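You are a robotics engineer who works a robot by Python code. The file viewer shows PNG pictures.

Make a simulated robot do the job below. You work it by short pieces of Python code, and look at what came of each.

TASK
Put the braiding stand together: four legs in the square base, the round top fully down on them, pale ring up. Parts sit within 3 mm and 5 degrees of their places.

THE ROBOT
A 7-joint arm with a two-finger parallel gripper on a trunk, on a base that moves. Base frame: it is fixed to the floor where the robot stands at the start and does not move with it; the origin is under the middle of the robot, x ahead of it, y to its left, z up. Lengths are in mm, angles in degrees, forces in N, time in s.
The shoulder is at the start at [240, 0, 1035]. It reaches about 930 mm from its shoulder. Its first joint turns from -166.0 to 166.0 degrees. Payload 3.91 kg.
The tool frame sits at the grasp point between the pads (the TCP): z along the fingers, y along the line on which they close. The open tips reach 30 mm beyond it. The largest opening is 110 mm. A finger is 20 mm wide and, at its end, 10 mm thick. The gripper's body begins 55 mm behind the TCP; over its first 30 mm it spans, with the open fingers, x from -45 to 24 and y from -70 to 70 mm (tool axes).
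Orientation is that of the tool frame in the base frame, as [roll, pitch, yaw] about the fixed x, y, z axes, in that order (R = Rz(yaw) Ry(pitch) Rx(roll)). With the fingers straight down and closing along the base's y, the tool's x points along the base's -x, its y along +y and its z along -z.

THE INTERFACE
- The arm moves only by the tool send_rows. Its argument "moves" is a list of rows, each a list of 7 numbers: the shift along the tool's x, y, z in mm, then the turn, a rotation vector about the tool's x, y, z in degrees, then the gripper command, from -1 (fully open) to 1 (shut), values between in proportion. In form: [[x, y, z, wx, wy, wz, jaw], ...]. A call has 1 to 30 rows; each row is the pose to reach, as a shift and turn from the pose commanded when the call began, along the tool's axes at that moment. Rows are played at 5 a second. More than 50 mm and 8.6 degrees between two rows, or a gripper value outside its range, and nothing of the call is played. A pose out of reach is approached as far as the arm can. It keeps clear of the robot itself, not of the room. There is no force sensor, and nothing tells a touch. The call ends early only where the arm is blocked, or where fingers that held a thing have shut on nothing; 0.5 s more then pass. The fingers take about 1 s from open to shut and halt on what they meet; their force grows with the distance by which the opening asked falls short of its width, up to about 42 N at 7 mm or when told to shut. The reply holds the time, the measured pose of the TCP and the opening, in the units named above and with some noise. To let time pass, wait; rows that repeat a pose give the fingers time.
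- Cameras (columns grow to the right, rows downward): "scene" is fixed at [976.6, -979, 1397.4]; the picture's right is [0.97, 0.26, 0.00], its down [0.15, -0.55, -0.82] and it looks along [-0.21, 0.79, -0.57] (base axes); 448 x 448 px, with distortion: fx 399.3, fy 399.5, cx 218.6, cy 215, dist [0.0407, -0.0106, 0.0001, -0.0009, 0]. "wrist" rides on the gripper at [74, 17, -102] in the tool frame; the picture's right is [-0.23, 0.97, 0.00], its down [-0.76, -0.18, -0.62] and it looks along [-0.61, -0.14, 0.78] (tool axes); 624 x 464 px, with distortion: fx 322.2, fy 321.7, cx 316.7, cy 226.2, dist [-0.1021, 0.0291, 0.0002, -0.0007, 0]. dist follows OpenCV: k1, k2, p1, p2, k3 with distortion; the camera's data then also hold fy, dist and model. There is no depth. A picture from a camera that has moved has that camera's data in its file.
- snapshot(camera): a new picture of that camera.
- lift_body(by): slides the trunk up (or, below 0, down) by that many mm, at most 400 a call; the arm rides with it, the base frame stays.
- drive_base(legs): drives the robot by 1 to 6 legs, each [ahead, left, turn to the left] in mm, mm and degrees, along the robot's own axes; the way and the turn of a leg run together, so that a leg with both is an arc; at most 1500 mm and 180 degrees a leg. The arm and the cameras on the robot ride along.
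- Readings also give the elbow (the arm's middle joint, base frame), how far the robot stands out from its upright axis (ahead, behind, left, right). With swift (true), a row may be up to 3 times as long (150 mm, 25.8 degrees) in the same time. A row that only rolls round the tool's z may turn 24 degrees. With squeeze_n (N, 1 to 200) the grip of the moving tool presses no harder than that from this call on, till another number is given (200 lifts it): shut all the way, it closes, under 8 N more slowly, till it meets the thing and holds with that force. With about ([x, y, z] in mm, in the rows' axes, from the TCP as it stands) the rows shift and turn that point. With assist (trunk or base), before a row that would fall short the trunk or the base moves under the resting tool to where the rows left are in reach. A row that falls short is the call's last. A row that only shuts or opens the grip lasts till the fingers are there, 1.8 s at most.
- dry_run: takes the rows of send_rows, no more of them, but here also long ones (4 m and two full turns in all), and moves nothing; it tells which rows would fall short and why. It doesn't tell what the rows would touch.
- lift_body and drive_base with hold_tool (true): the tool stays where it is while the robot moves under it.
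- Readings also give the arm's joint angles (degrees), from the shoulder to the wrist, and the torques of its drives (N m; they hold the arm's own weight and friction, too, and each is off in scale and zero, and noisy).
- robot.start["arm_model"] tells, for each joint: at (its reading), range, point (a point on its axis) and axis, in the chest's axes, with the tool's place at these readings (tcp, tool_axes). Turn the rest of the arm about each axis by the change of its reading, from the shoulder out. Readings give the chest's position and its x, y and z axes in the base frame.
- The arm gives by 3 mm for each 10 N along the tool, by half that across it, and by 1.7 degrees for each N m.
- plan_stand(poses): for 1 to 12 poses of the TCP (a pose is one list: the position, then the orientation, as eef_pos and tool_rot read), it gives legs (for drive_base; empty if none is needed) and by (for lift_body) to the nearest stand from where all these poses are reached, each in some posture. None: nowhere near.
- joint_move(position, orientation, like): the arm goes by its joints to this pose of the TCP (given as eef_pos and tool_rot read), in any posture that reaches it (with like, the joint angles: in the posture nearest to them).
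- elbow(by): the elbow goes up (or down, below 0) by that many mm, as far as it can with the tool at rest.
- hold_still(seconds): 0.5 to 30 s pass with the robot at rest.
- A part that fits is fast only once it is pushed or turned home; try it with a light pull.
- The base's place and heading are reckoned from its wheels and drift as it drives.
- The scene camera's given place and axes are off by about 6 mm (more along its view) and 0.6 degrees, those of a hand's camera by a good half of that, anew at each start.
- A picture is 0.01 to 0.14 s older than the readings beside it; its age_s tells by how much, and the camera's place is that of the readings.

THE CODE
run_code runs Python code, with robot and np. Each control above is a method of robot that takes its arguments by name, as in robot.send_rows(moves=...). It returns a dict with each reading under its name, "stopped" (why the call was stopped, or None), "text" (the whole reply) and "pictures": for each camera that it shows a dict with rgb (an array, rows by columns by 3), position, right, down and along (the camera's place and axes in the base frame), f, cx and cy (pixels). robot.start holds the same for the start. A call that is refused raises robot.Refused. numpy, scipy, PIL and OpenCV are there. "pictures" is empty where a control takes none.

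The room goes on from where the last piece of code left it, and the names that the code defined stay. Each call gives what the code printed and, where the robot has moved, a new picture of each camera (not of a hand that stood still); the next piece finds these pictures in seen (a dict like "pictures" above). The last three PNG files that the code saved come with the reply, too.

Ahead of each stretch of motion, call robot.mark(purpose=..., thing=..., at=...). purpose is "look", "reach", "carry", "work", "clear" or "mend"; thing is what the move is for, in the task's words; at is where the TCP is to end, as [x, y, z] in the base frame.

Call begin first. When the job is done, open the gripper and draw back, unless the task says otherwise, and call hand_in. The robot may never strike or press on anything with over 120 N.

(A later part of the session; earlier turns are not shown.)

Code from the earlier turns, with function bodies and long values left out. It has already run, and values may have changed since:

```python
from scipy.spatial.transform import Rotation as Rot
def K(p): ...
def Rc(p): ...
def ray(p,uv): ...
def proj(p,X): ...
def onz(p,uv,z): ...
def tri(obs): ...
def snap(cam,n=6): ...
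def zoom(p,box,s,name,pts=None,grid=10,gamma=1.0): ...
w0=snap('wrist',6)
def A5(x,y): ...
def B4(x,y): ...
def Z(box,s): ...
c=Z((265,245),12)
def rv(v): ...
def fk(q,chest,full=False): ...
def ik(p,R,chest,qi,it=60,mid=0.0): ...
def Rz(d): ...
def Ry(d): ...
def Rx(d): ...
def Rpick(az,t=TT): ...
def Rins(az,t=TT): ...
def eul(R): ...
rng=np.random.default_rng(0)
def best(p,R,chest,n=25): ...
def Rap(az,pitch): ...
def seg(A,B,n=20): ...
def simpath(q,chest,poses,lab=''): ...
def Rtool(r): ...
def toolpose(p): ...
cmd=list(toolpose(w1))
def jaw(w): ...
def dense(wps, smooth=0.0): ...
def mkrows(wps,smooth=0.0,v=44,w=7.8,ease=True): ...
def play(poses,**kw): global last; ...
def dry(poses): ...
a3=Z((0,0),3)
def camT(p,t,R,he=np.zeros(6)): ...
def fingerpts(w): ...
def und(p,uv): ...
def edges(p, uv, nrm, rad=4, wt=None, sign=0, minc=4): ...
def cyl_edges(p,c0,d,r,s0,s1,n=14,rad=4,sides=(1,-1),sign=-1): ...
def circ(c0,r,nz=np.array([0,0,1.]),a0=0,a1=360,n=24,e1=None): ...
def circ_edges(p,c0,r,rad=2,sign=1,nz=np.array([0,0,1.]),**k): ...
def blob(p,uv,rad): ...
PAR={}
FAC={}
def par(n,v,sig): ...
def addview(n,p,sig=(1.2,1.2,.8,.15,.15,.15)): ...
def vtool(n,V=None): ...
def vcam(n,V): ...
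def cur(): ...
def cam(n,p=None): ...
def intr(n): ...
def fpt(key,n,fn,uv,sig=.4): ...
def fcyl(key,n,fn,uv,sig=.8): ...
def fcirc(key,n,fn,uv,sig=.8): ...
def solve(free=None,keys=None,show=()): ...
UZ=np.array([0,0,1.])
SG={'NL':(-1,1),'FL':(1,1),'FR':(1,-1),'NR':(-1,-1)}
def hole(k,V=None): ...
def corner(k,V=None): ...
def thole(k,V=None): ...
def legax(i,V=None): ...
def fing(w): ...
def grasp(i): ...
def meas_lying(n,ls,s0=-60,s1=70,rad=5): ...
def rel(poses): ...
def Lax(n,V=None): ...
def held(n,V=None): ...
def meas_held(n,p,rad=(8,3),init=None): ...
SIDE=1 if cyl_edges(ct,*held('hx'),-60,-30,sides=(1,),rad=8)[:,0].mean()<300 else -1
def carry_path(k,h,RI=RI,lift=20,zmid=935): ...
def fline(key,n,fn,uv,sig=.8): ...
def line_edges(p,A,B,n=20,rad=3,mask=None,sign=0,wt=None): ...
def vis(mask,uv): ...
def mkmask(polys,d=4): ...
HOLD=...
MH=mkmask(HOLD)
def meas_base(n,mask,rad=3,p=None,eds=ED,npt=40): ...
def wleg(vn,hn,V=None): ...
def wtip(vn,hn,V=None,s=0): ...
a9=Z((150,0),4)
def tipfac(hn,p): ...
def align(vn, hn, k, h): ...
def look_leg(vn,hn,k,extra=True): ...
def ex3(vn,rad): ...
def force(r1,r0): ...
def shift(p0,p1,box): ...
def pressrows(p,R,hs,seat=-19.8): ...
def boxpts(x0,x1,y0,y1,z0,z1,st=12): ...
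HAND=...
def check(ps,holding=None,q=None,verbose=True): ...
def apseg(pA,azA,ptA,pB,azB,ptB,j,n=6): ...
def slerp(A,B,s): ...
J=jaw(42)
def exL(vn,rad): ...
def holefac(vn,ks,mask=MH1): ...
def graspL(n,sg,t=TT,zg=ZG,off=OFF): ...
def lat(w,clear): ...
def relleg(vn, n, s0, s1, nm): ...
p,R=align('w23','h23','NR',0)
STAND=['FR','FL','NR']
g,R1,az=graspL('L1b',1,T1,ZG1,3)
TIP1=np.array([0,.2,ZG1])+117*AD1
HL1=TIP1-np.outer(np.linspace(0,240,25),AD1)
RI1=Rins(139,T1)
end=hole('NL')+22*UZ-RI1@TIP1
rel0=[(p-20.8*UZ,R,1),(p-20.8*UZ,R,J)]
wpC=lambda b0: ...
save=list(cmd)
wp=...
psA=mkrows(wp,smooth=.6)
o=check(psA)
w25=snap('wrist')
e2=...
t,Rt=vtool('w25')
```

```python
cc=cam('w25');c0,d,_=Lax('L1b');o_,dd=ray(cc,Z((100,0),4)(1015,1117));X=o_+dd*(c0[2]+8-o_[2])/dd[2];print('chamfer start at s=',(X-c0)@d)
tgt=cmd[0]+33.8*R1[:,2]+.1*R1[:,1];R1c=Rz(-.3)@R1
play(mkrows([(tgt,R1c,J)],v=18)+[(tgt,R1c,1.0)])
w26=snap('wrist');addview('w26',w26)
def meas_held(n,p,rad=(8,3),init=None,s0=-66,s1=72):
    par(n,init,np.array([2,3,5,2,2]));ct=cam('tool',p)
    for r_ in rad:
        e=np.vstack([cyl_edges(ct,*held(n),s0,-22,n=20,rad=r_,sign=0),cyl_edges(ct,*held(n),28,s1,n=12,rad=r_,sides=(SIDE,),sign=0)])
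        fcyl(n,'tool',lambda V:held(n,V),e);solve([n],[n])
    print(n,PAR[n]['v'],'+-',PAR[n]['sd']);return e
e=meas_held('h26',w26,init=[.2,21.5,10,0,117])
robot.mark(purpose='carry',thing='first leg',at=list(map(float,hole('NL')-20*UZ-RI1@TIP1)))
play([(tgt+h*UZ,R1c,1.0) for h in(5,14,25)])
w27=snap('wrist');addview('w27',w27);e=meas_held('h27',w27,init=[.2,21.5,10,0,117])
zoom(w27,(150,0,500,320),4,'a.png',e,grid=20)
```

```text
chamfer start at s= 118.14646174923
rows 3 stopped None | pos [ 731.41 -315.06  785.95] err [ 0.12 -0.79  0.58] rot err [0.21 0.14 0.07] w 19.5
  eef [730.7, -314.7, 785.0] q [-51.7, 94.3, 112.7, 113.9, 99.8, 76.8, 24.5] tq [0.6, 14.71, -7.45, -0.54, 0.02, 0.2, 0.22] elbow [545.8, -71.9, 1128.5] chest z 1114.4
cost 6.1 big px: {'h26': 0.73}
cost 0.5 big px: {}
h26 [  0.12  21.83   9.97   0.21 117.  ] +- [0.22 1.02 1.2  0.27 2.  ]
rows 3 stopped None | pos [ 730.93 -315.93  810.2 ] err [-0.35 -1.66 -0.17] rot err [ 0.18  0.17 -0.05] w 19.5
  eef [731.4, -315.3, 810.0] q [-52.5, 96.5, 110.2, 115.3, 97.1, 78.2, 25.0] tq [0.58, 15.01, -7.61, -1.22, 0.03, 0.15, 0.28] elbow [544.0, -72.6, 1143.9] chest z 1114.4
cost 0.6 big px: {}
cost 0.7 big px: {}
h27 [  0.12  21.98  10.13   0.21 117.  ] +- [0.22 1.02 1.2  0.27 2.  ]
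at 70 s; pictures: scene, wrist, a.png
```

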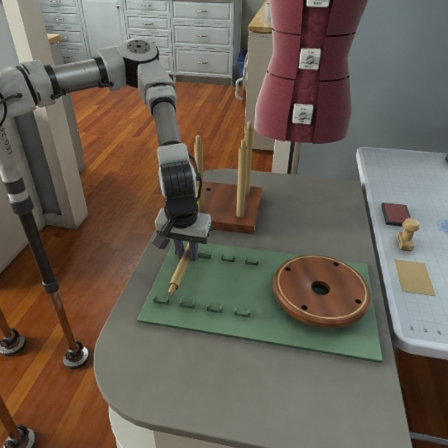

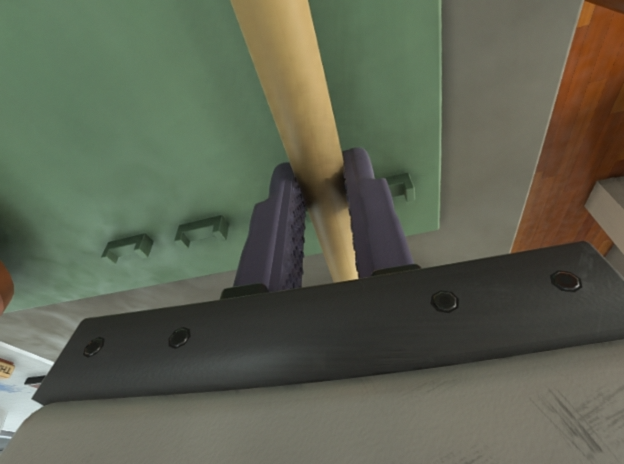

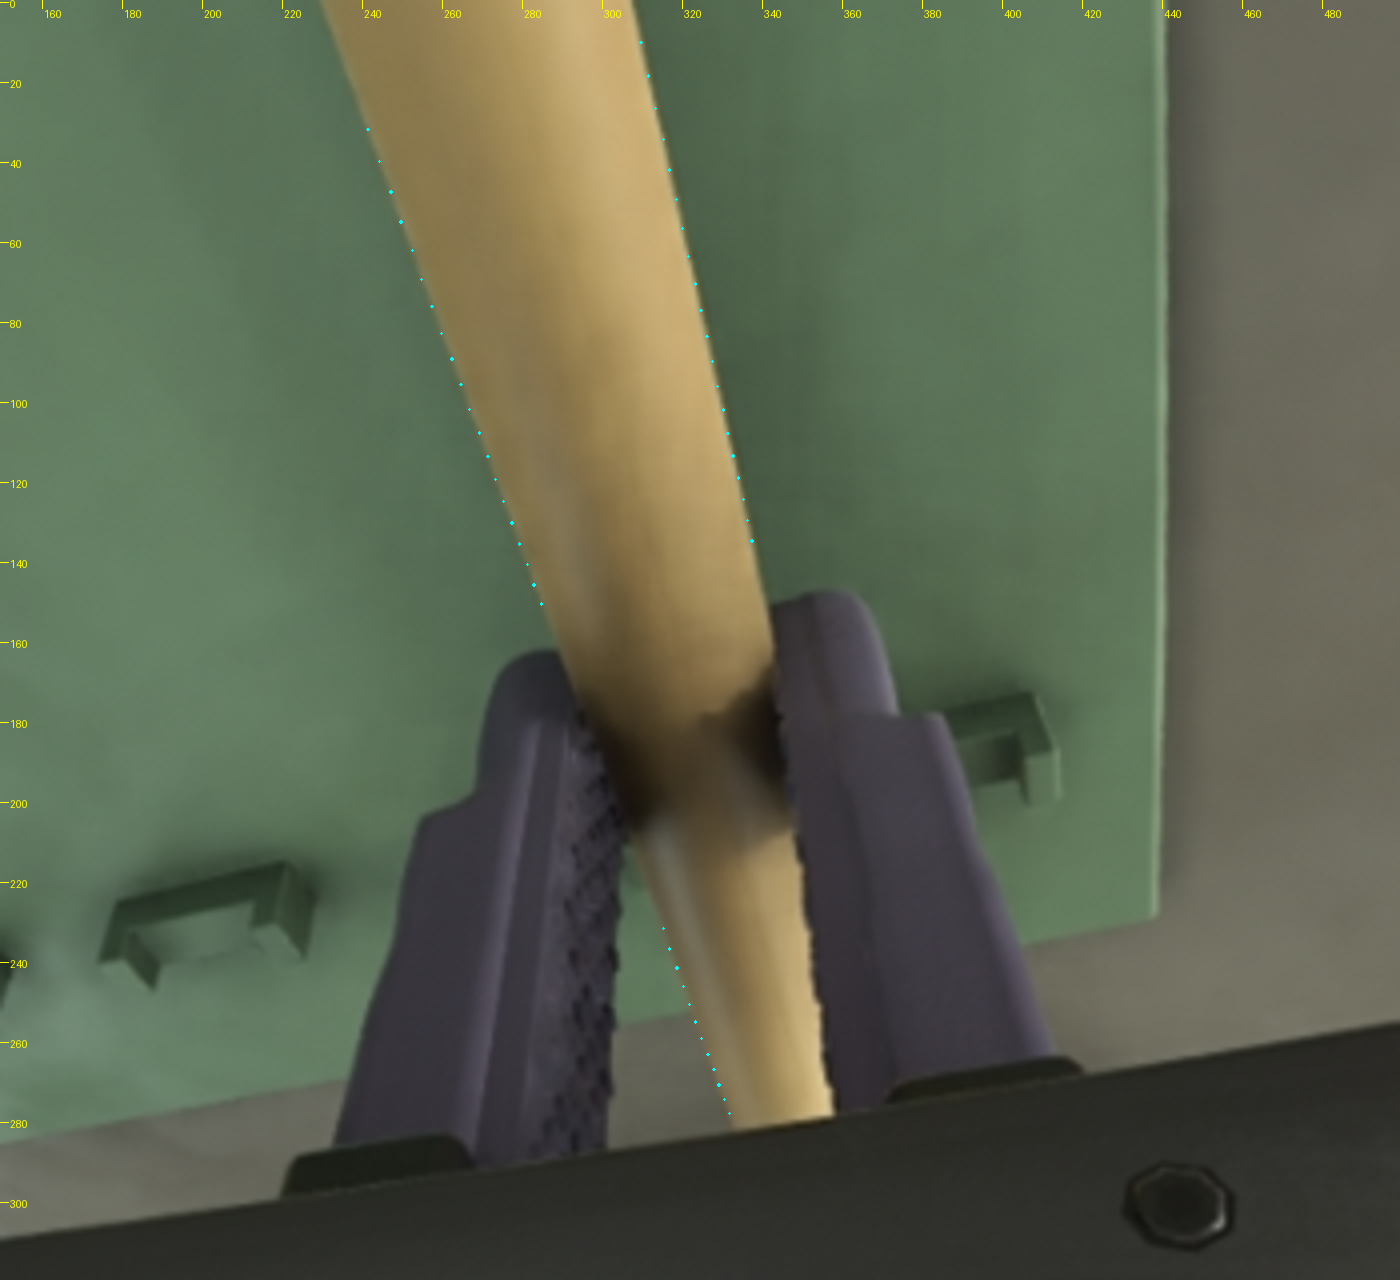

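```python
FP=np.vstack([HAND,boxpts(-10,10,10,26,-55,30),boxpts(-10,10,-26,-10,-55,30),HL1]);FR_=np.r_[np.zeros(len(FP)-25),np.ones(25)*10.5]
HS=np.array([hole(k) for k in STAND])
def wpx(x): return [(cmd[0]+25*UZ,R1c,1),(x[0:3],slerp(R1c,RI1,x[3]/100),1),(x[4:7],slerp(R1c,RI1,x[7]/100),1),(x[8:11],slerp(R1c,RI1,x[11]/100),1),(end+20*UZ,RI1,1),(end,RI1,1)]
def score(x):
    X=dense(wpx(x),.6)[::8];Rm=Rot.from_quat(X[:,3:7]).as_matrix();W=np.einsum('nij,kj->nki',Rm,FP)+X[:,None,:3]
    dm=min((np.hypot(np.linalg.norm(W[...,:2]-h[:2],axis=2),np.maximum(0,W[...,2]-h[2]-212))-FR_-10.5).min() for h in HS)
    ln=np.linalg.norm(np.diff(X[:,:3],axis=0),axis=1).sum()
    return min(dm,32)*10-ln*.5-5*max(0,620-X[:,0].min()),dm,ln
x=np.array([648,-255,935,25,622,-125,1005,60,645,0,985,93.]);sb=score(x)
for i in range(350):
    y=x+rng.normal(size=12)*np.tile([7,10,10,4],3)*(rng.random(12)<.4)
    if not(5<y[3]<y[7]<y[11]<=100):continue
    s_=score(y)
    if s_[0]>sb[0]:x,sb=y,s_
print(x.round(),sb)
ps=mkrows(wpx(x),smooth=.6,v=28,w=5.5);o=check(ps,HL1);print(robot.dry_run(moves=rel(ps))['text'],set(r_[6] for r_ in rel(ps)))
```

```text
[ 643. -262.  924.   28.  618. -142. 1047.   65.  640.   -8.  978.   95.] (np.float64(57.37925538656799), np.float64(31.964123962998656), np.float64(524.5239684868371))
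n 22 clear [67. 59. 51. 50. 54. 60. 53. 38. 32. 41. 58. 55. 47. 37. 31. 36. 47. 59. 65. 70. 74. 76.] 
 minz [790. 807. 817. 826. 834. 842. 852. 862. 872. 884. 896. 907. 912. 906. 893. 878. 865. 851. 835. 815. 797. 787.] 
 min clear 31.0 margin 10.0 j6min 70.0 ikerr 0.0 q [-111.   53.   76.   90.   52.   73.   75.]
every row is in reach {1.0}
at 70 s; pictures: scene, wrist
```

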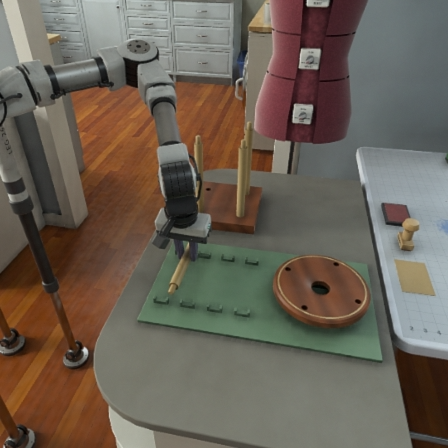

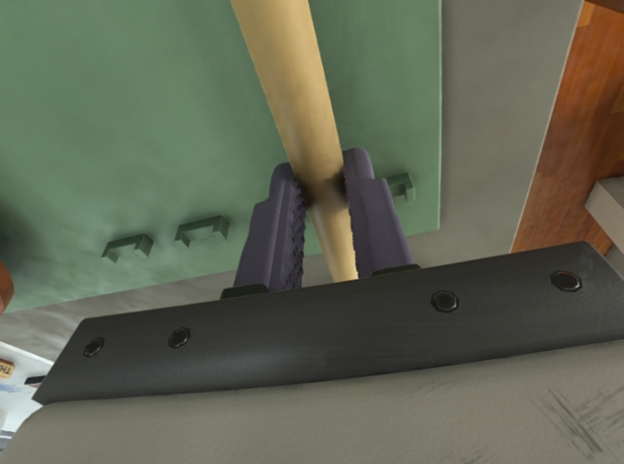

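```python
r=play(ps)
w28=snap('wrist');addview('w28',w28);s28=snap('scene');cc=cam('w28')
e=meas_held('h28',w28,(4,2),PAR['h27']['v'])
zoom(w28,(0,0,624,330),3,'a.png',list(e)+list(proj(cc,[hole(k) for k in SG]+[corner(k) for k in SG]+[thole(k) for k in SG])),grid=20)
zoom(s28,(170,90,280,230),9,'b.png',proj(cam('sc'),[wtip('w28','h28'),wtip('w28','h28',s=240),hole('NL')]))
```

```text
rows 22 stopped None | pos [674.69  18.2  918.3 ] err [ 0.13 -0.14  0.38] rot err [0.14 0.18 0.12] w 19.5
  eef [674.1, 16.9, 917.2] q [-111.1, 51.7, 74.5, 90.5, 53.7, 74.2, 73.9] tq [0.72, 14.51, -6.96, 4.59, -1.11, -0.34, 0.23] elbow [229.5, -56.7, 898.1] chest z 1114.5
cost 18.6 big px: {'h28': 0.92}
cost 12.9 big px: {'h28': 0.71}
h28 [  0.31  22.62   8.4    0.86 117.  ] +- [0.25 1.17 1.5  0.33 2.  ]
at 75 s; pictures: scene, wrist, a.png, b.png
```

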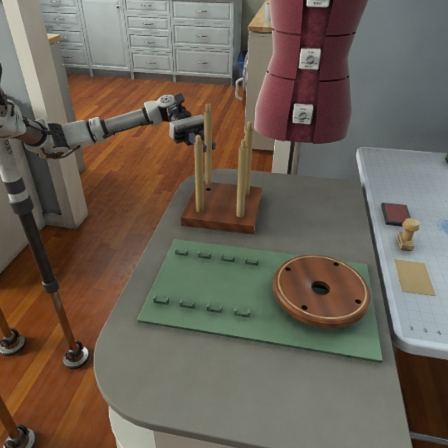

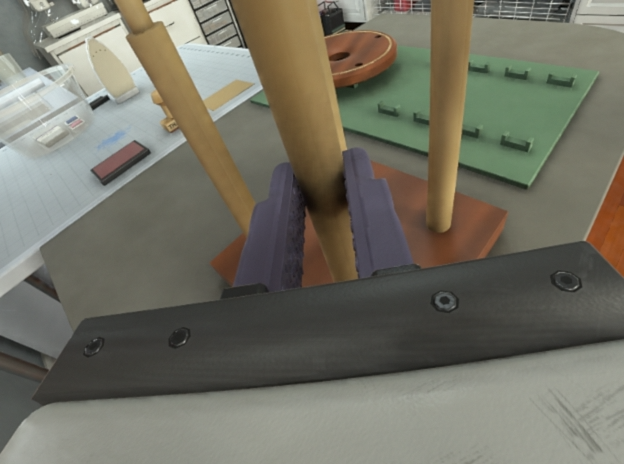

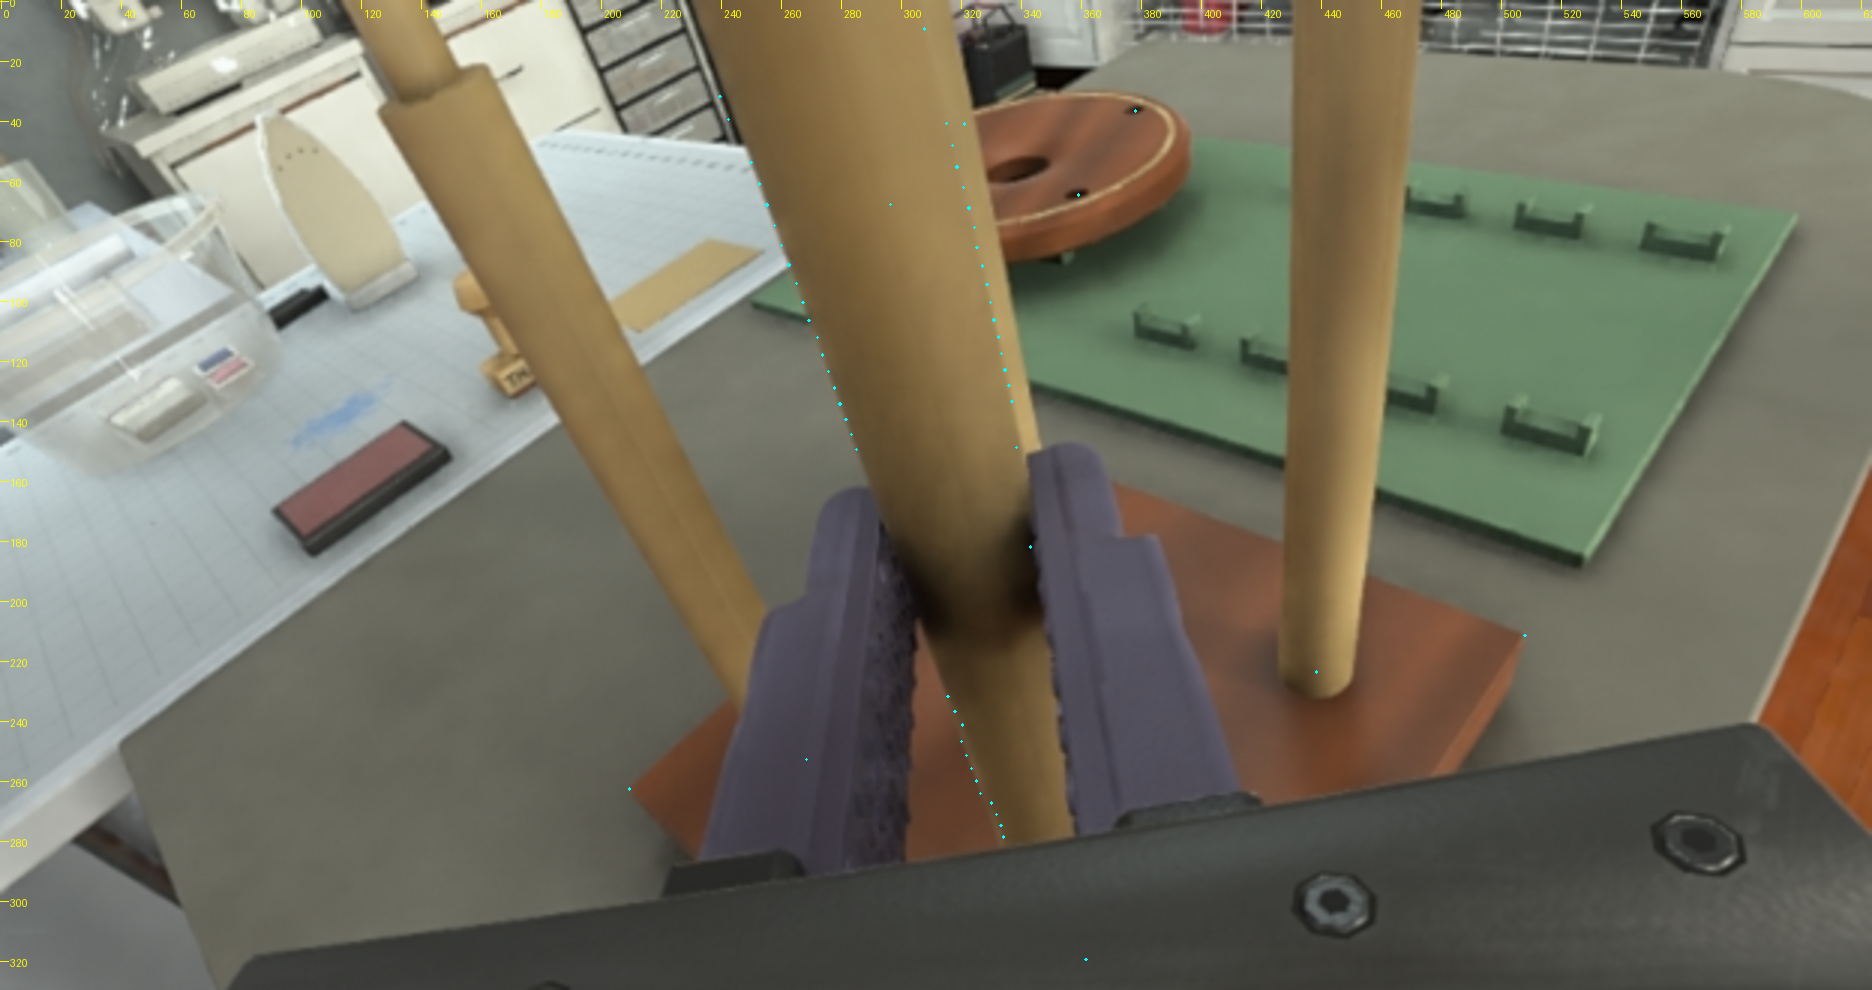

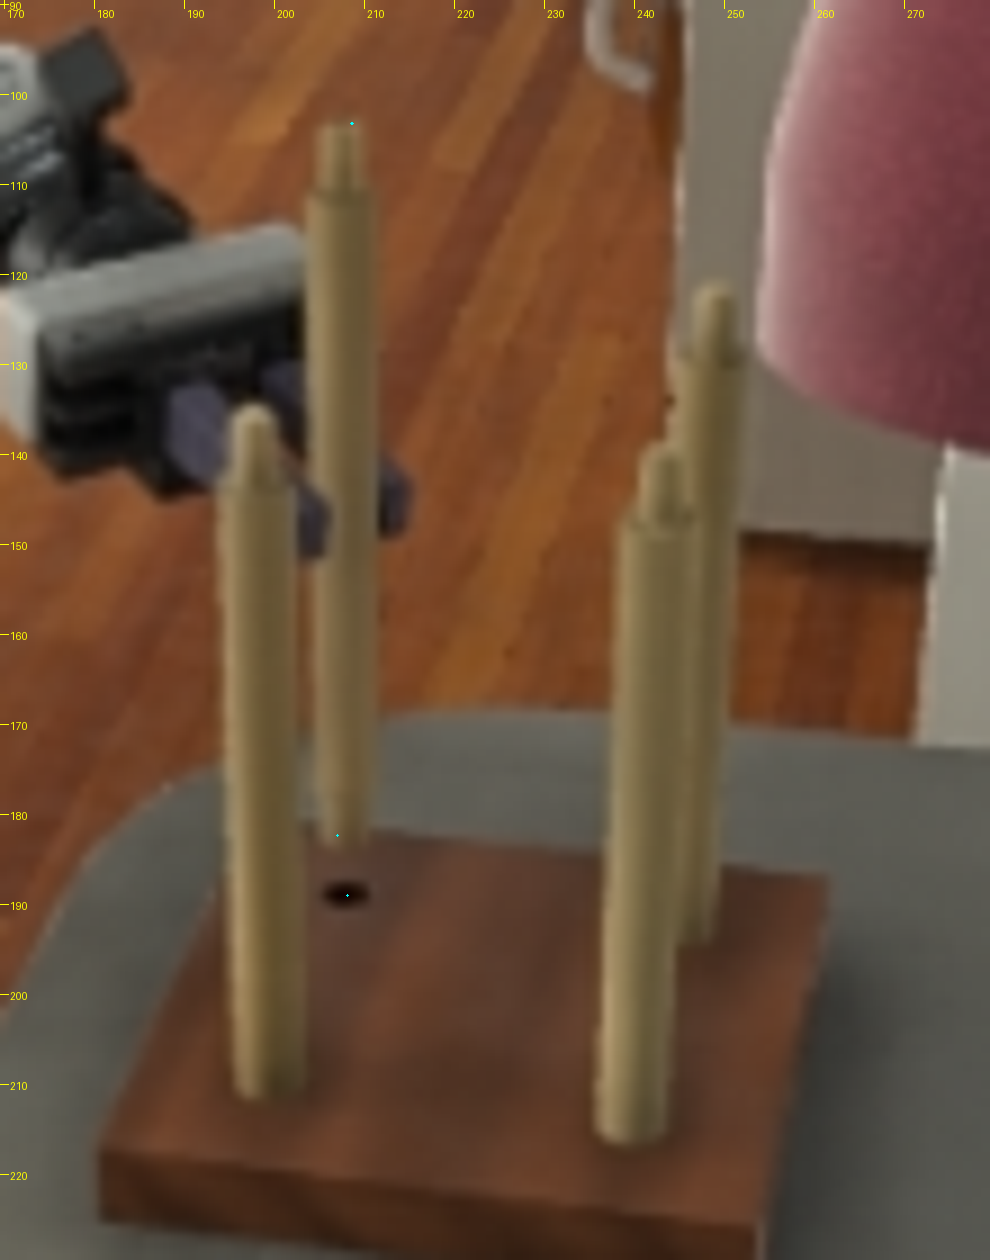

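```python
FAC.pop('h28');par('h28',[.13,22.0,10.2,.2,117.3],np.array([.1,.4,.2,.1,.8]))
for k in SG: par('S'+k,[0,0,0,0],np.array([.4,.4,.3,.3]))
def sleg(k,V=None):
    V=V or cur();s=V['S'+k];d=np.array([*np.radians(s[2:]),1]);return hole(k,V)+np.r_[s[:2],0],d/np.linalg.norm(d),V['legz'][1]
cs=cam('sc',s28);PS=[]
for k,s0,s1,sd in[('NR',10,190,(1,-1)),('FR',10,60,(1,-1))]:
    e=cyl_edges(cs,*sleg(k),s0,s1,n=16,rad=2,sign=0,sides=sd);PS+=list(e);fcyl('scS'+k,'sc',lambda V,k=k:sleg(k,V),e,.8)
e=np.vstack([cyl_edges(cs,*wleg('w28','h28'),25,60,n=12,rad=1.6,sign=0),cyl_edges(cs,*wleg('w28','h28'),-95,-25,n=14,rad=1.6,sign=0)]);PS+=list(e)
fcyl('w28sleg','sc',lambda V:wleg('w28','h28',V),e,.7)
for rad in(4,2):
    cc=cam('w28');P_=meas_base('w28',mkmask(HOLD+[[(430,0),(474,0),(452,232),(425,232)]]),rad,npt=70)
    for k,s0,s1 in[('NR',5,150),('FL',50,130)]:
        e=cyl_edges(cc,*sleg(k),s0,s1,n=16,rad=rad,sign=0);e=e[vis(MH,e)];P_+=list(e);fcyl('w28S'+k,'w28',lambda V,k=k:sleg(k,V),e)
    fpt('w28m2','w28',lambda V:np.r_[V['m2'],V['matz']],a3(1587,557),.7);fpt('w28m1','w28',lambda V:np.r_[V['m1'],V['matz']],a3(1799,214),.7);fpt('w28m3','w28',lambda V:np.r_[V['m3'],V['matz']],a3(750,302),.7)
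    for k,q in[('NL',(1076,194)),('NR',(1134,109))]:fpt('w28t'+k,'w28',lambda V,k=k:thole(k,V),a3(*q),.5)
    solve(['vw28','h28','SNR','SFL','SFR'],[k for k in FAC if k.startswith('w28') or k.startswith('scS')],show=['vw28','h28','SNR','SFL','SFR'])
p,R=align('w28','h28','NL',0)
ct=cam('tool',w28);c0,d,r_=held('h28')
def sil(p,c0,d,r,ss):
    o=p['position']-c0;o=o-d*(o@d);D=np.linalg.norm(o);e1=o/D;e2=np.cross(d,e1)
    return list(np.vstack([proj(p,c0+np.outer(ss,d)+r*(e1*r/D+sg*e2*np.sqrt(1-(r/D)**2))) for sg in(1,-1)]))
zoom(w28,(180,0,540,300),5,'a.png',P_+sil(ct,c0,d,r_,np.arange(-70,75,8)),grid=20)
zoom(s28,(190,95,225,195),14,'b.png',sil(cam('sc'),*wleg('w28','h28'),np.arange(-100,97,14))+list(proj(cam('sc'),[wtip('w28','h28'),wtip('w28','h28',s=240),hole('NL')])))
```

```text
cost 25.9 big px: {'scSNR': 0.53, 'w28NLFL': 1.3, 'w28NRNL': 0.82, 'w28m2': 0.83, 'w28m3': 0.98}
  vw28 [ 0.05 -0.46 -0.49  0.05  0.02 -0.1 ] +- [0.23 0.31 0.37 0.06 0.07 0.05]
  h28 [  0.12  22.12  10.21   0.2  117.3 ] +- [0.1  0.36 0.19 0.1  0.8 ]
  SNR [ 0.13 -0.15  0.08 -0.18] +- [0.26 0.36 0.17 0.26]
  SFL [-0.01 -0.54  0.06 -0.25] +- [0.39 0.31 0.29 0.19]
  SFR [0.08 0.01 0.05 0.01] +- [0.29 0.4  0.28 0.3 ]
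cost 21.8 big px: {'scSNR': 0.53, 'w28NLFL': 1.23, 'w28m2': 0.84, 'w28m3': 0.98}
  vw28 [-0.   -0.37 -0.4   0.05  0.03 -0.1 ] +- [0.23 0.31 0.37 0.06 0.07 0.05]
  h28 [  0.12  22.13  10.21   0.2  117.3 ] +- [0.1  0.36 0.19 0.1  0.8 ]
  SNR [ 0.12 -0.13  0.07 -0.17] +- [0.26 0.36 0.17 0.26]
  SFL [-0.   -0.5   0.06 -0.23] +- [0.39 0.31 0.29 0.19]
  SFR [0.08 0.01 0.05 0.01] +- [0.29 0.4  0.28 0.3 ]
tip-hole [ 0.14 -0.9  21.5 ] lean deg [-0.17 -0.1 ]
at 75 s; pictures: a.png, b.png
```

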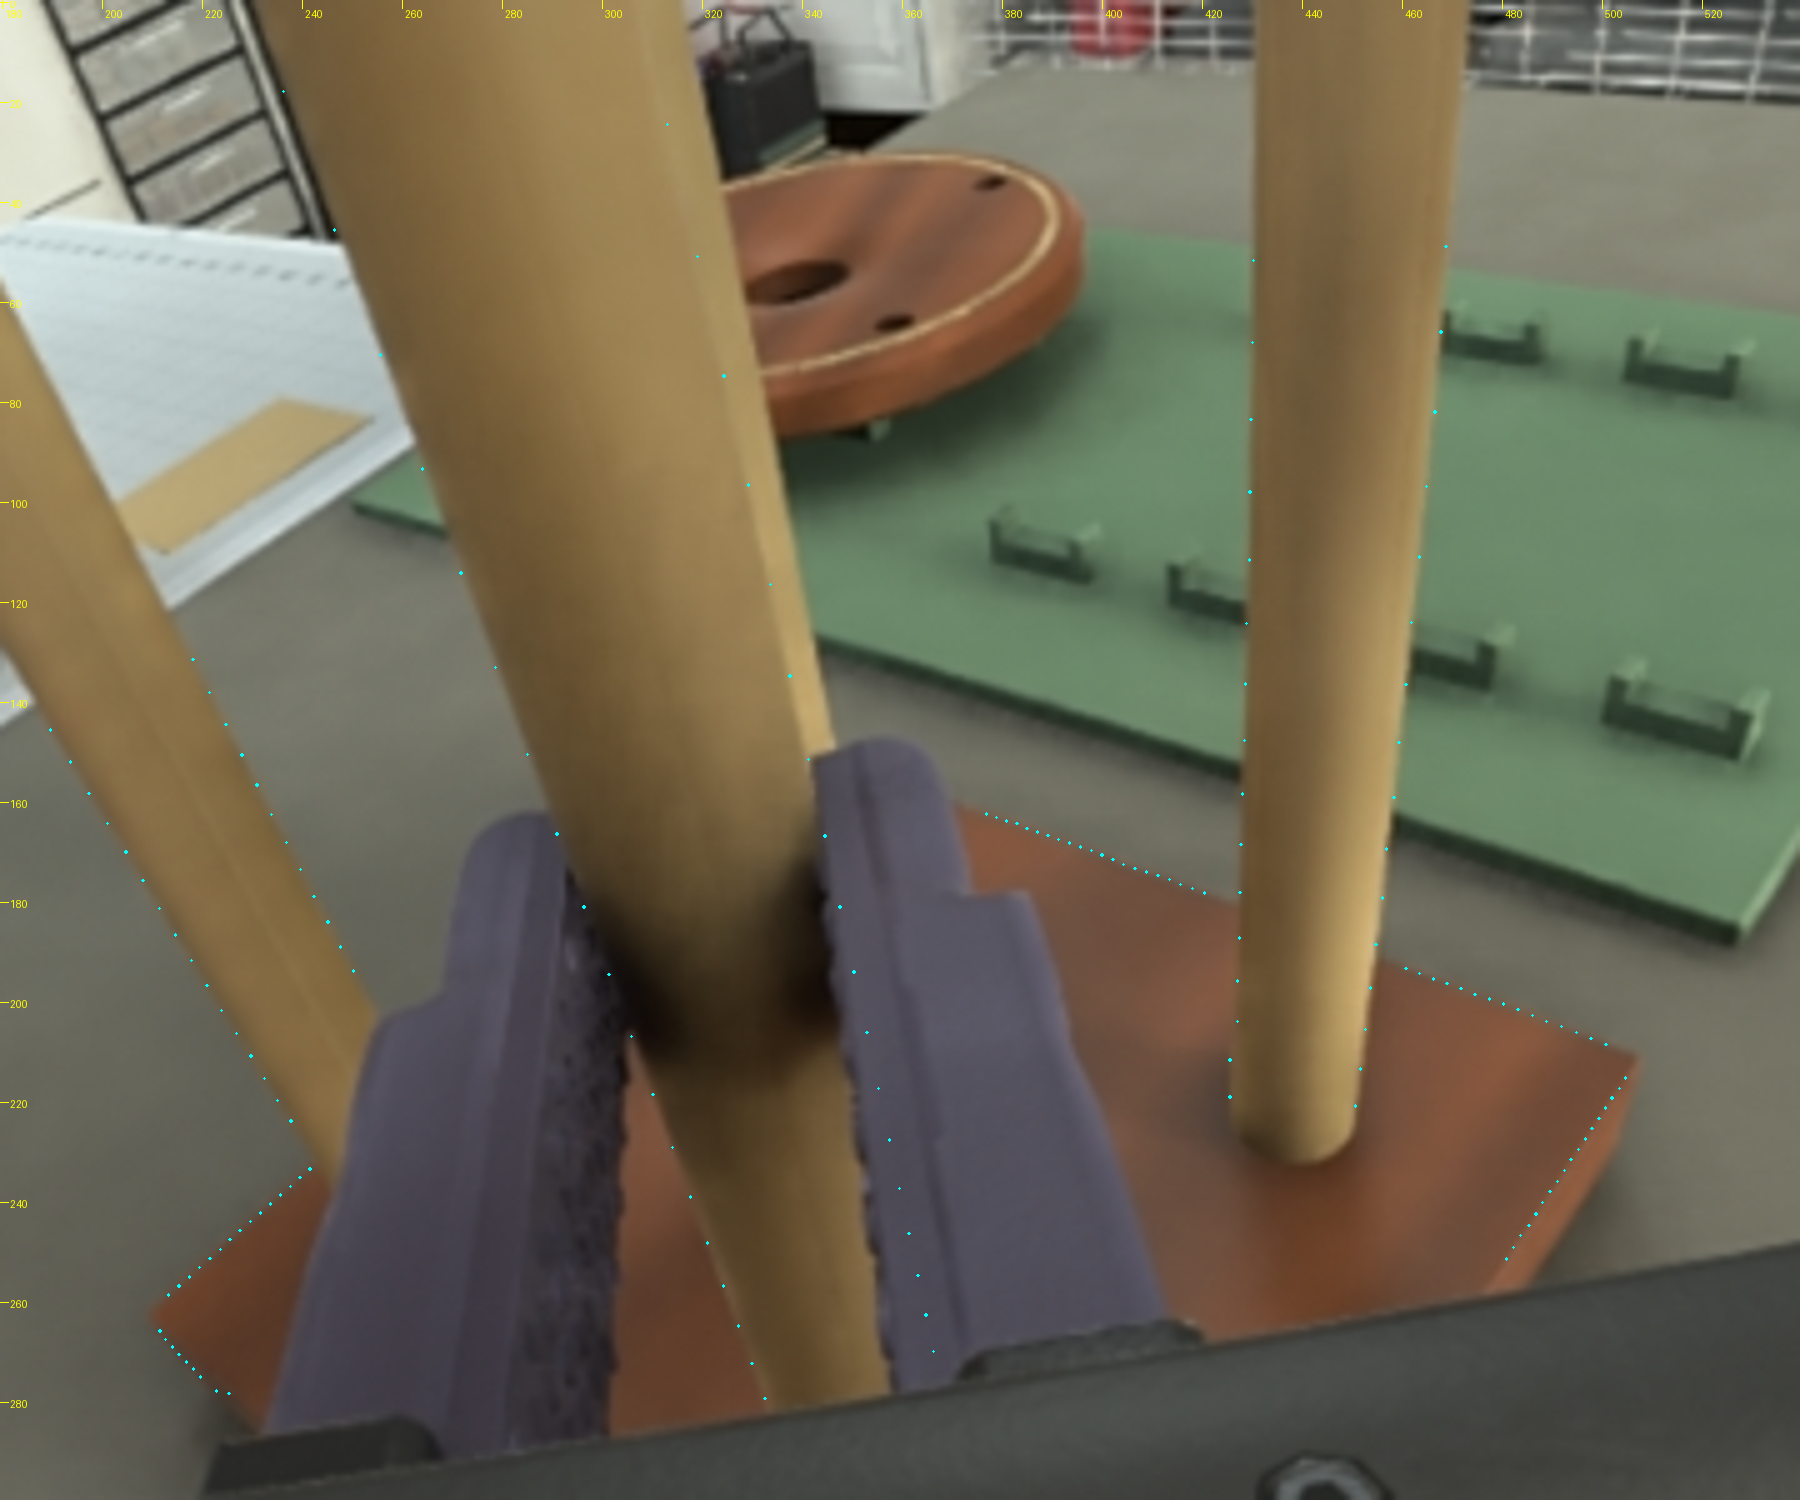

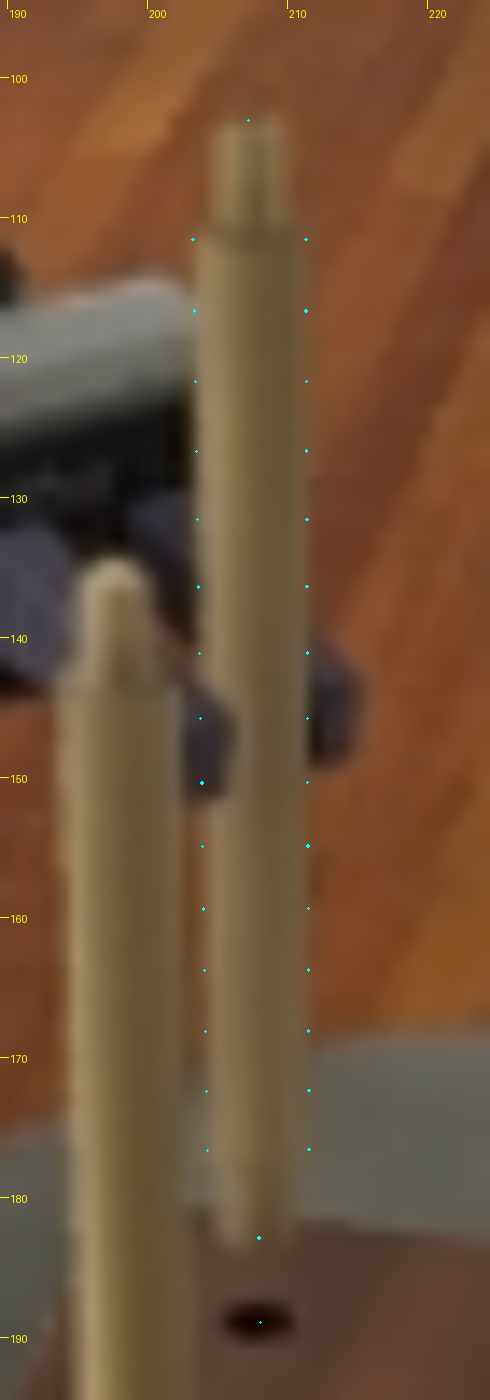

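```python
rfree=last
robot.mark(purpose='work',thing='first leg into the square base',at=list(map(float,p-20*UZ)))
play(pressrows(p,R,(13,6,1.5,-2,-6)));F=force(last,rfree);print('F on hand',F)
if F[2]<5 and last['eef_pos'][2]-cmd[0][2]<3:
    play(pressrows(p,R,(-12,-18,-22,-24.5)));print('F on hand',force(last,rfree))
w29=snap('wrist');addview('w29',w29);s29=snap('scene')
for rad in(4,2):
    cc=cam('w29');P_=meas_base('w29',mkmask(HOLD+[[(428,0),(474,0),(452,215),(420,215)]]),rad,npt=70)
    for k,s0,s1 in[('NR',5,130),('FL',30,100)]:
        e=cyl_edges(cc,*sleg(k),s0,s1,n=16,rad=rad,sign=0);e=e[vis(MH,e)];P_+=list(e);fcyl('w29S'+k,'w29',lambda V,k=k:sleg(k,V),e)
    solve(['vw29'],[k for k in FAC if k.startswith('w29')])
align('w29','h28','NL',0)
zoom(w29,(100,0,560,300),4,'a.png',P_+sil(ct,c0,d,r_,np.arange(-70,75,8)),grid=20)
zoom(s29,(170,100,280,230),9,'b.png',proj(cam('sc'),[hole(k)+220*UZ for k in SG]))
```

```text
rows 5 stopped None | pos [674.5   18.73 890.22] err [ 0.45 -0.3  -0.18] rot err [-0.01  0.29  0.28] w 19.5
  eef [673.2, 18.2, 888.9] q [-111.2, 49.6, 75.7, 88.3, 54.8, 75.0, 76.9] tq [0.34, 14.56, -6.62, 4.25, -1.14, -0.33, 0.2] elbow [228.4, -61.0, 887.6] chest z 1114.4
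F on hand [ 0.35 -0.18  0.17]
rows 4 stopped None | pos [673.66  19.31 876.37] err [-0.39  0.29  4.47] rot err [-0.36 -0.46  0.28] w 19.5
  eef [672.5, 18.4, 876.1] q [-111.2, 48.6, 76.1, 86.9, 55.1, 75.4, 78.7] tq [-1.0, 12.61, -2.39, 1.17, 1.34, 0.33, 0.17] elbow [230.7, -66.2, 884.5] chest z 1115.5
F on hand [ 2.24 -0.69 11.95]
cost 17.6 big px: {'w29NLFL': 1.63, 'w29FRNR': 0.51}
cost 13.5 big px: {'w29NLFL': 1.03}
tip-hole [ -0.23  -0.24 -19.27] lean deg [ 0.18 -0.22]
at 77 s; pictures: scene, wrist, a.png, b.png
```

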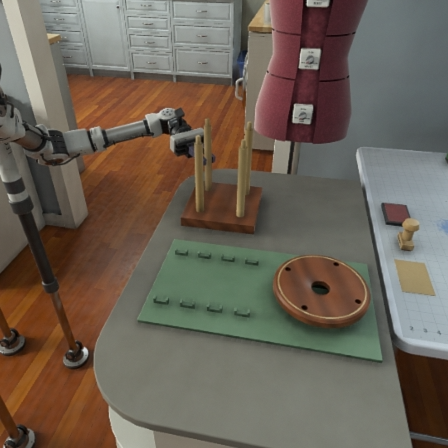

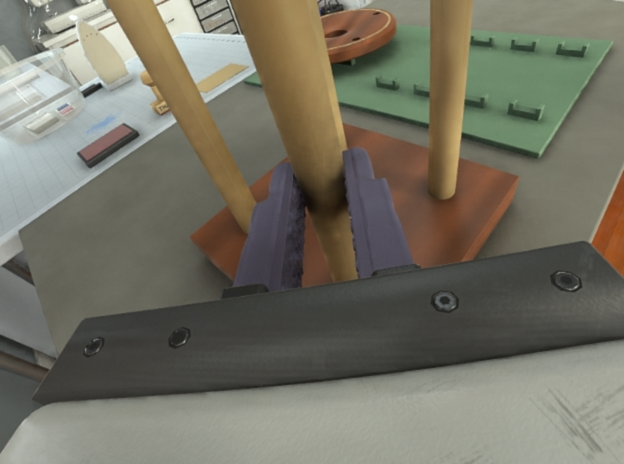

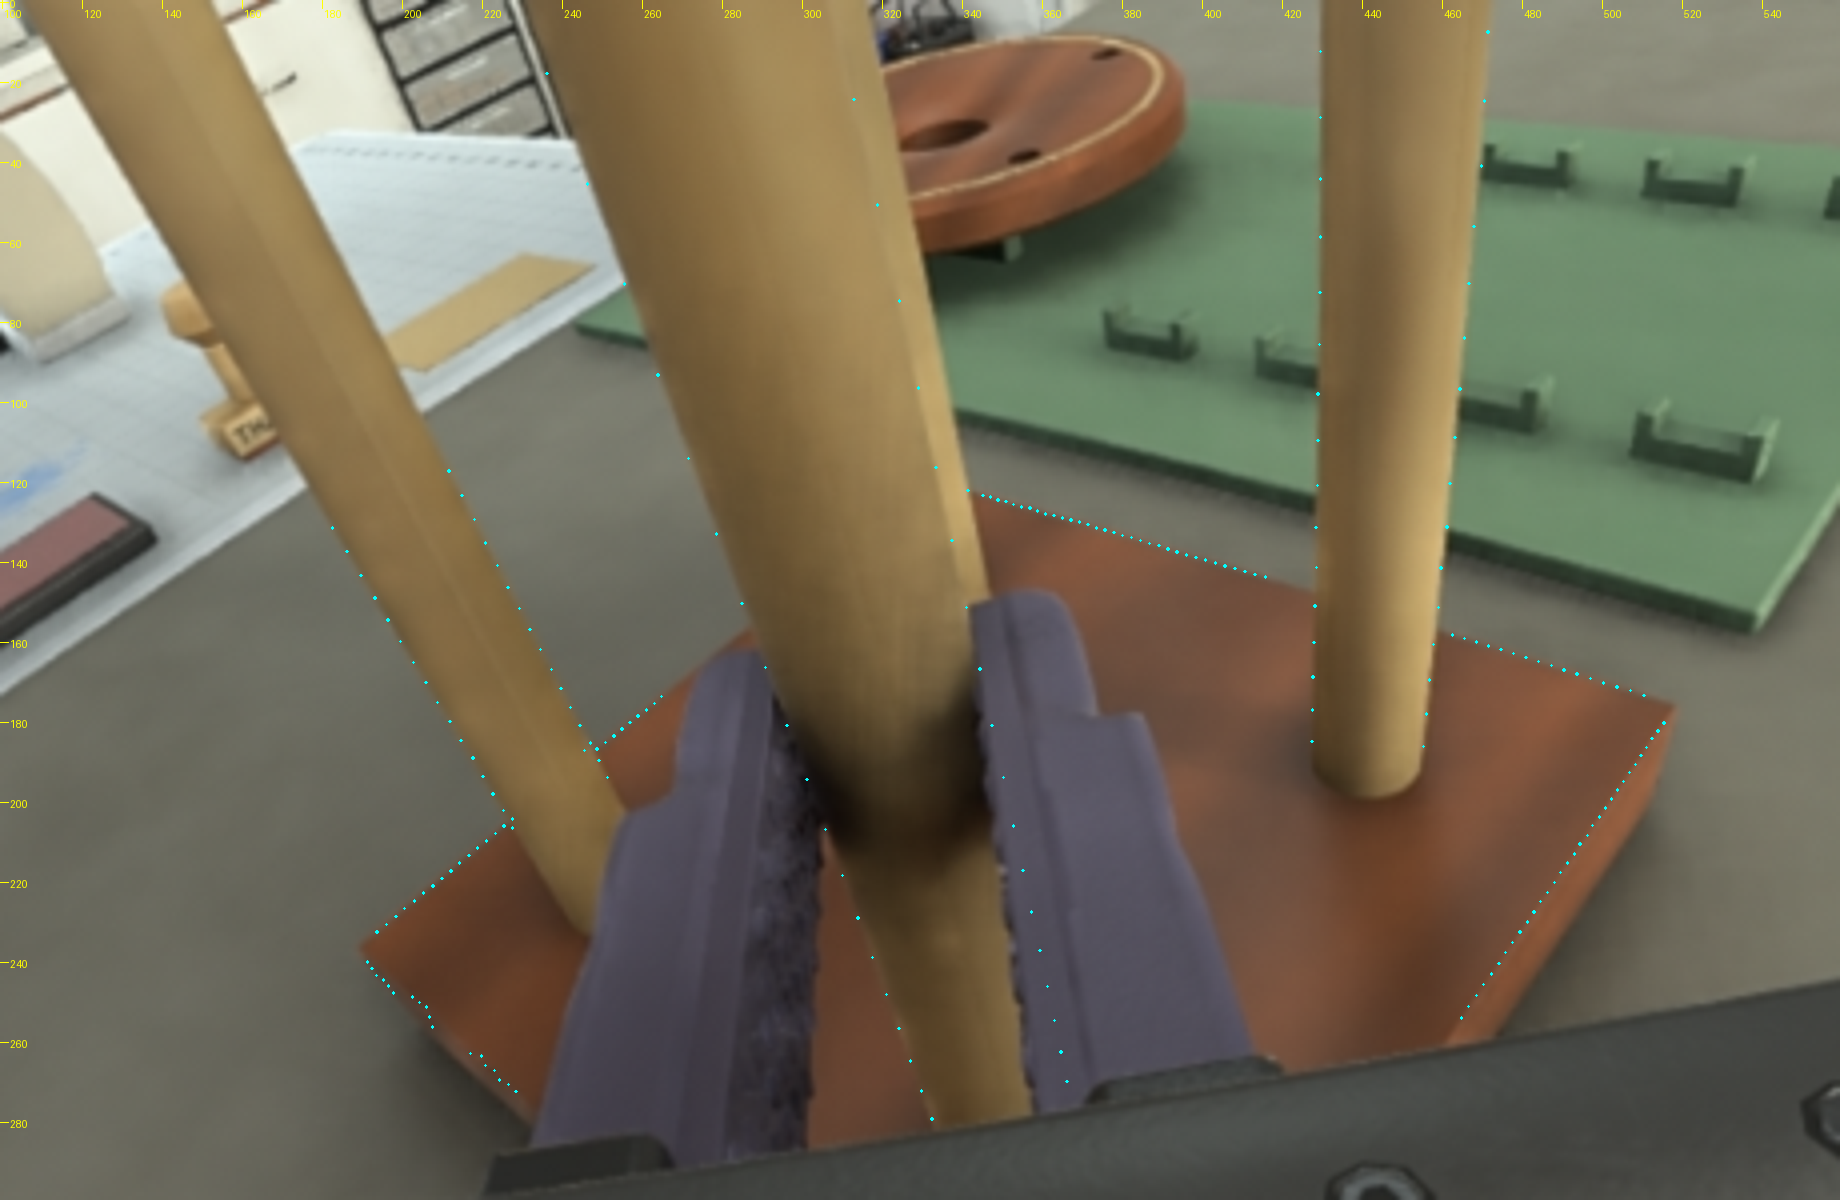

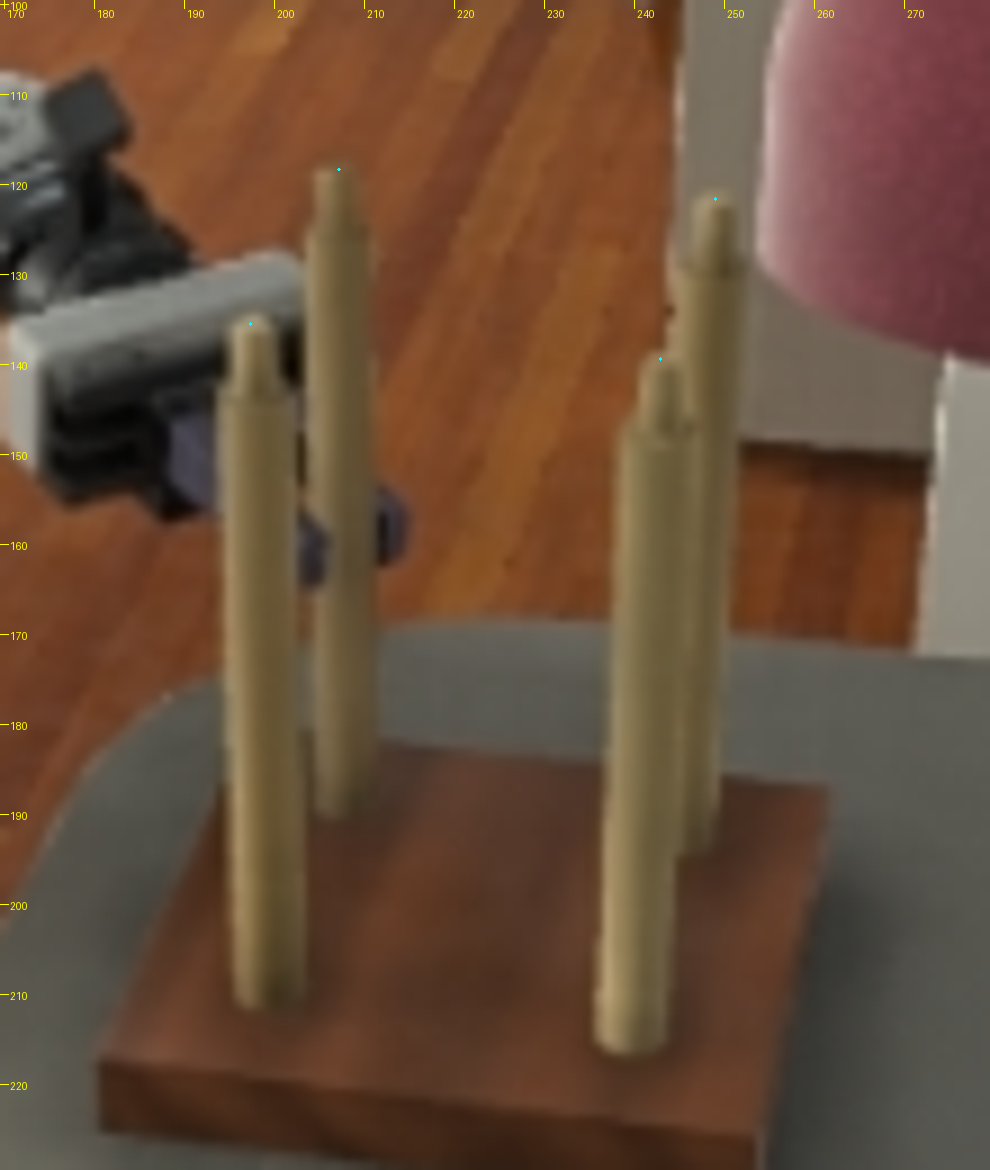

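```python
def tc(V=None): return (V or cur())['top'][:3]
# circles about the top's axis: radius, height relative to the face at the peg holes
par('ring',[90,0],np.array([10,5]));par('bore',[19,0],np.array([5,8]));par('boreb',[19,-20],np.array([.3,10]));par('rimA',[100,-6],np.array([10,10]));par('rimB',[100,-20],np.array([10,10]))
def cf(n): return lambda V:(tc(V)+V[n][1]*UZ,UZ,V[n][0])
a8=Z((150,0),4)
obs={'ring':[('sc',[c(*q) for q in[(160,420),(300,205),(580,137),(900,207),(1130,380),(1213,580),(1100,790),(800,878),(500,812),(240,640)]]),('w6',[a3(*q) for q in[(20,453),(300,512),(540,610),(647,715),(560,808),(300,835)]]),('w9',[a9(*q) for q in[(690,261),(850,225),(980,128),(1026,30)]]),('w16',[a3(*q) for q in[(1850,335),(1745,440),(1716,520),(1800,571)]])],
 'bore':[('sc',[c(*q) for q in[(556,505),(640,432),(745,465),(781,525),(700,598),(600,570)]]),('w6',[a3(*q) for q in[(59,659),(130,640),(250,657),(297,688),(230,713),(110,693)]]),('w9',[a9(*q) for q in[(673,88),(700,50),(760,35),(796,64),(770,101),(715,117)]])],
 'boreb':[('sc',[c(*q) for q in[(590,480),(660,477),(730,505)]]),('w9',[a9(*q) for q in[(690,88),(730,68),(775,65)]])],
 'rimA':[('w6',[a3(*q) for q in[(10,371),(200,408),(400,470),(560,552)]]),('w16',[a3(*q) for q in[(1860,238),(1750,335),(1670,440)]]),('sc',[c(*q) for q in[(800,948),(600,920),(1000,920)]]),('w9',[a9(*q) for q in[(720,294),(850,268)]])],
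 'rimB':[('w6',[a3(*q) for q in[(10,275),(200,318),(400,384),(560,468),(670,565)]]),('w16',[a3(*q) for q in[(1860,117),(1750,225),(1660,345)]]),('sc',[c(*q) for q in[(800,997),(600,973),(1000,972),(350,880)]]),('w9',[a9(*q) for q in[(720,329),(850,300),(960,240)]])]}
keys=[]
for n,L_ in obs.items():
    for vn,uv in L_: fcirc('T'+n+vn,vn,cf(n),np.array(uv),1.0);keys.append('T'+n+vn)
solve(list(obs)+['top','vw6','vw16'],keys+[k for k in FAC if k[:2]in('w6',) or k.startswith('w16') or k.startswith('sct') or k in('w9t','w10t','w2tNL','w2tFL')],show=list(obs)+['top'])
cc=cam('w29');print('riser corner',onz(cc,Z((100,0),4)(1006,262),753)-tc(),onz(cc,Z((100,0),4)(1022,254),753)-tc(),onz(cc,Z((100,0),4)(950,252),753)-tc())
```

```text
cost 16.1 big px: {'Tringw6': 1.33, 'Tringw9': 0.7, 'Tringw16': 0.66, 'Tborew6': 1.01, 'Tborebw9': 0.45, 'TrimAw6': 1.29, 'TrimAw16': 0.62, 'TrimAw9': 1.02, 'TrimBw16': 0.57}
  ring [89.84  0.45] +- [0.36 0.37]
  bore [19.57 -8.68] +- [0.27 0.39]
  boreb [ 19.01 -18.63] +- [0.3  0.88]
  rimA [100.84  -3.18] +- [1.54 1.18]
  rimB [100.73 -16.45] +- [1.04 0.98]
  top [1035.53 -330.32  793.32   23.7     6.3    90.     19.  ] +- [0.2  0.2  0.21 0.15 2.   5.   3.  ]
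riser corner [-60.61  33.16 -40.32] [-62.03  25.17 -40.32] [-29.46  33.5  -40.32]
at 77 s; pictures: none, as the robot has not moved
```

```python
STAND=list(SG)
azy=PAR['top']['v'][3]+135-130;RT=Rap(azy-90,0);gT=tc()-58.4*RT[:,1];gT[2]=790;JT=jaw(104)
save=list(cmd);cmd[:]=[p-20.5*UZ,R,J]
Rm=slerp(R,RT,.5);print(np.degrees(Rot.from_matrix(RT@R.T).as_rotvec()),gT)
pm=np.array([715,-60,1085.])
wp1=[(cmd[0]-60*R[:,2],R,J),(np.array([625,35,1050.]),slerp(R,RT,.2),J),(pm,Rm,J)]
wp2=[(np.array([900,-250,1040.]),slerp(R,RT,.82),JT),(gT+110*UZ,RT,JT),(gT+60*UZ,RT,JT)]
ps1=mkrows(wp1,smooth=.6);o=check(ps1)
psall=mkrows(wp1+wp2,smooth=.6);o=check(psall)
cmd[:]=save;rel0=[(p-20.5*UZ,R,1),(p-20.5*UZ,R,J)];print(robot.dry_run(moves=rel(psall))['text'])
print(proj(camT(w0,pm,Rm,PAR['he']['v']),[hole(k)+220*UZ for k in SG]))
```

```text
[-67.18  83.08 125.22] [ 984.3  -358.36  790.  ]
n 13 clear [13. 38. 38. 34. 42. 47. 42. 35. 31. 34. 44. 55. 62.] 
 minz [ 829.  840.  851.  869.  895.  924.  954.  993. 1024. 1030. 1034. 1037. 1039.] 
 min clear 10.0 margin 19.0 j6min 36.0 ikerr 0.0 q [-111.  100.   78.  127.   99.   48.  -79.]
n 25 clear [ 14.  38.  38.  34.  43.  47.  41.  34.  30.  35.  46.  61.  57.  52.  38.  41.  67. 103. 142. 138. 121. 110. 109. 106. 103.] 
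 minz [ 829.  840.  852.  870.  897.  926.  958.  998. 1025. 1031. 1034. 1035. 1029. 1020. 1011. 1004.  998.  992.  979.  954.  927.  900.  870.  837.
  820.] 
 min clear 10.0 margin 18.0 j6min 36.0 ikerr 0.0 q [ -21.   86.   94.   46.   90.   84. -144.]
every row is in reach
[[144.07 214.24]
 [232.9   66.97]
 [365.44 153.72]
 [310.78 291.96]]
at 77 s; pictures: scene, wrist
```

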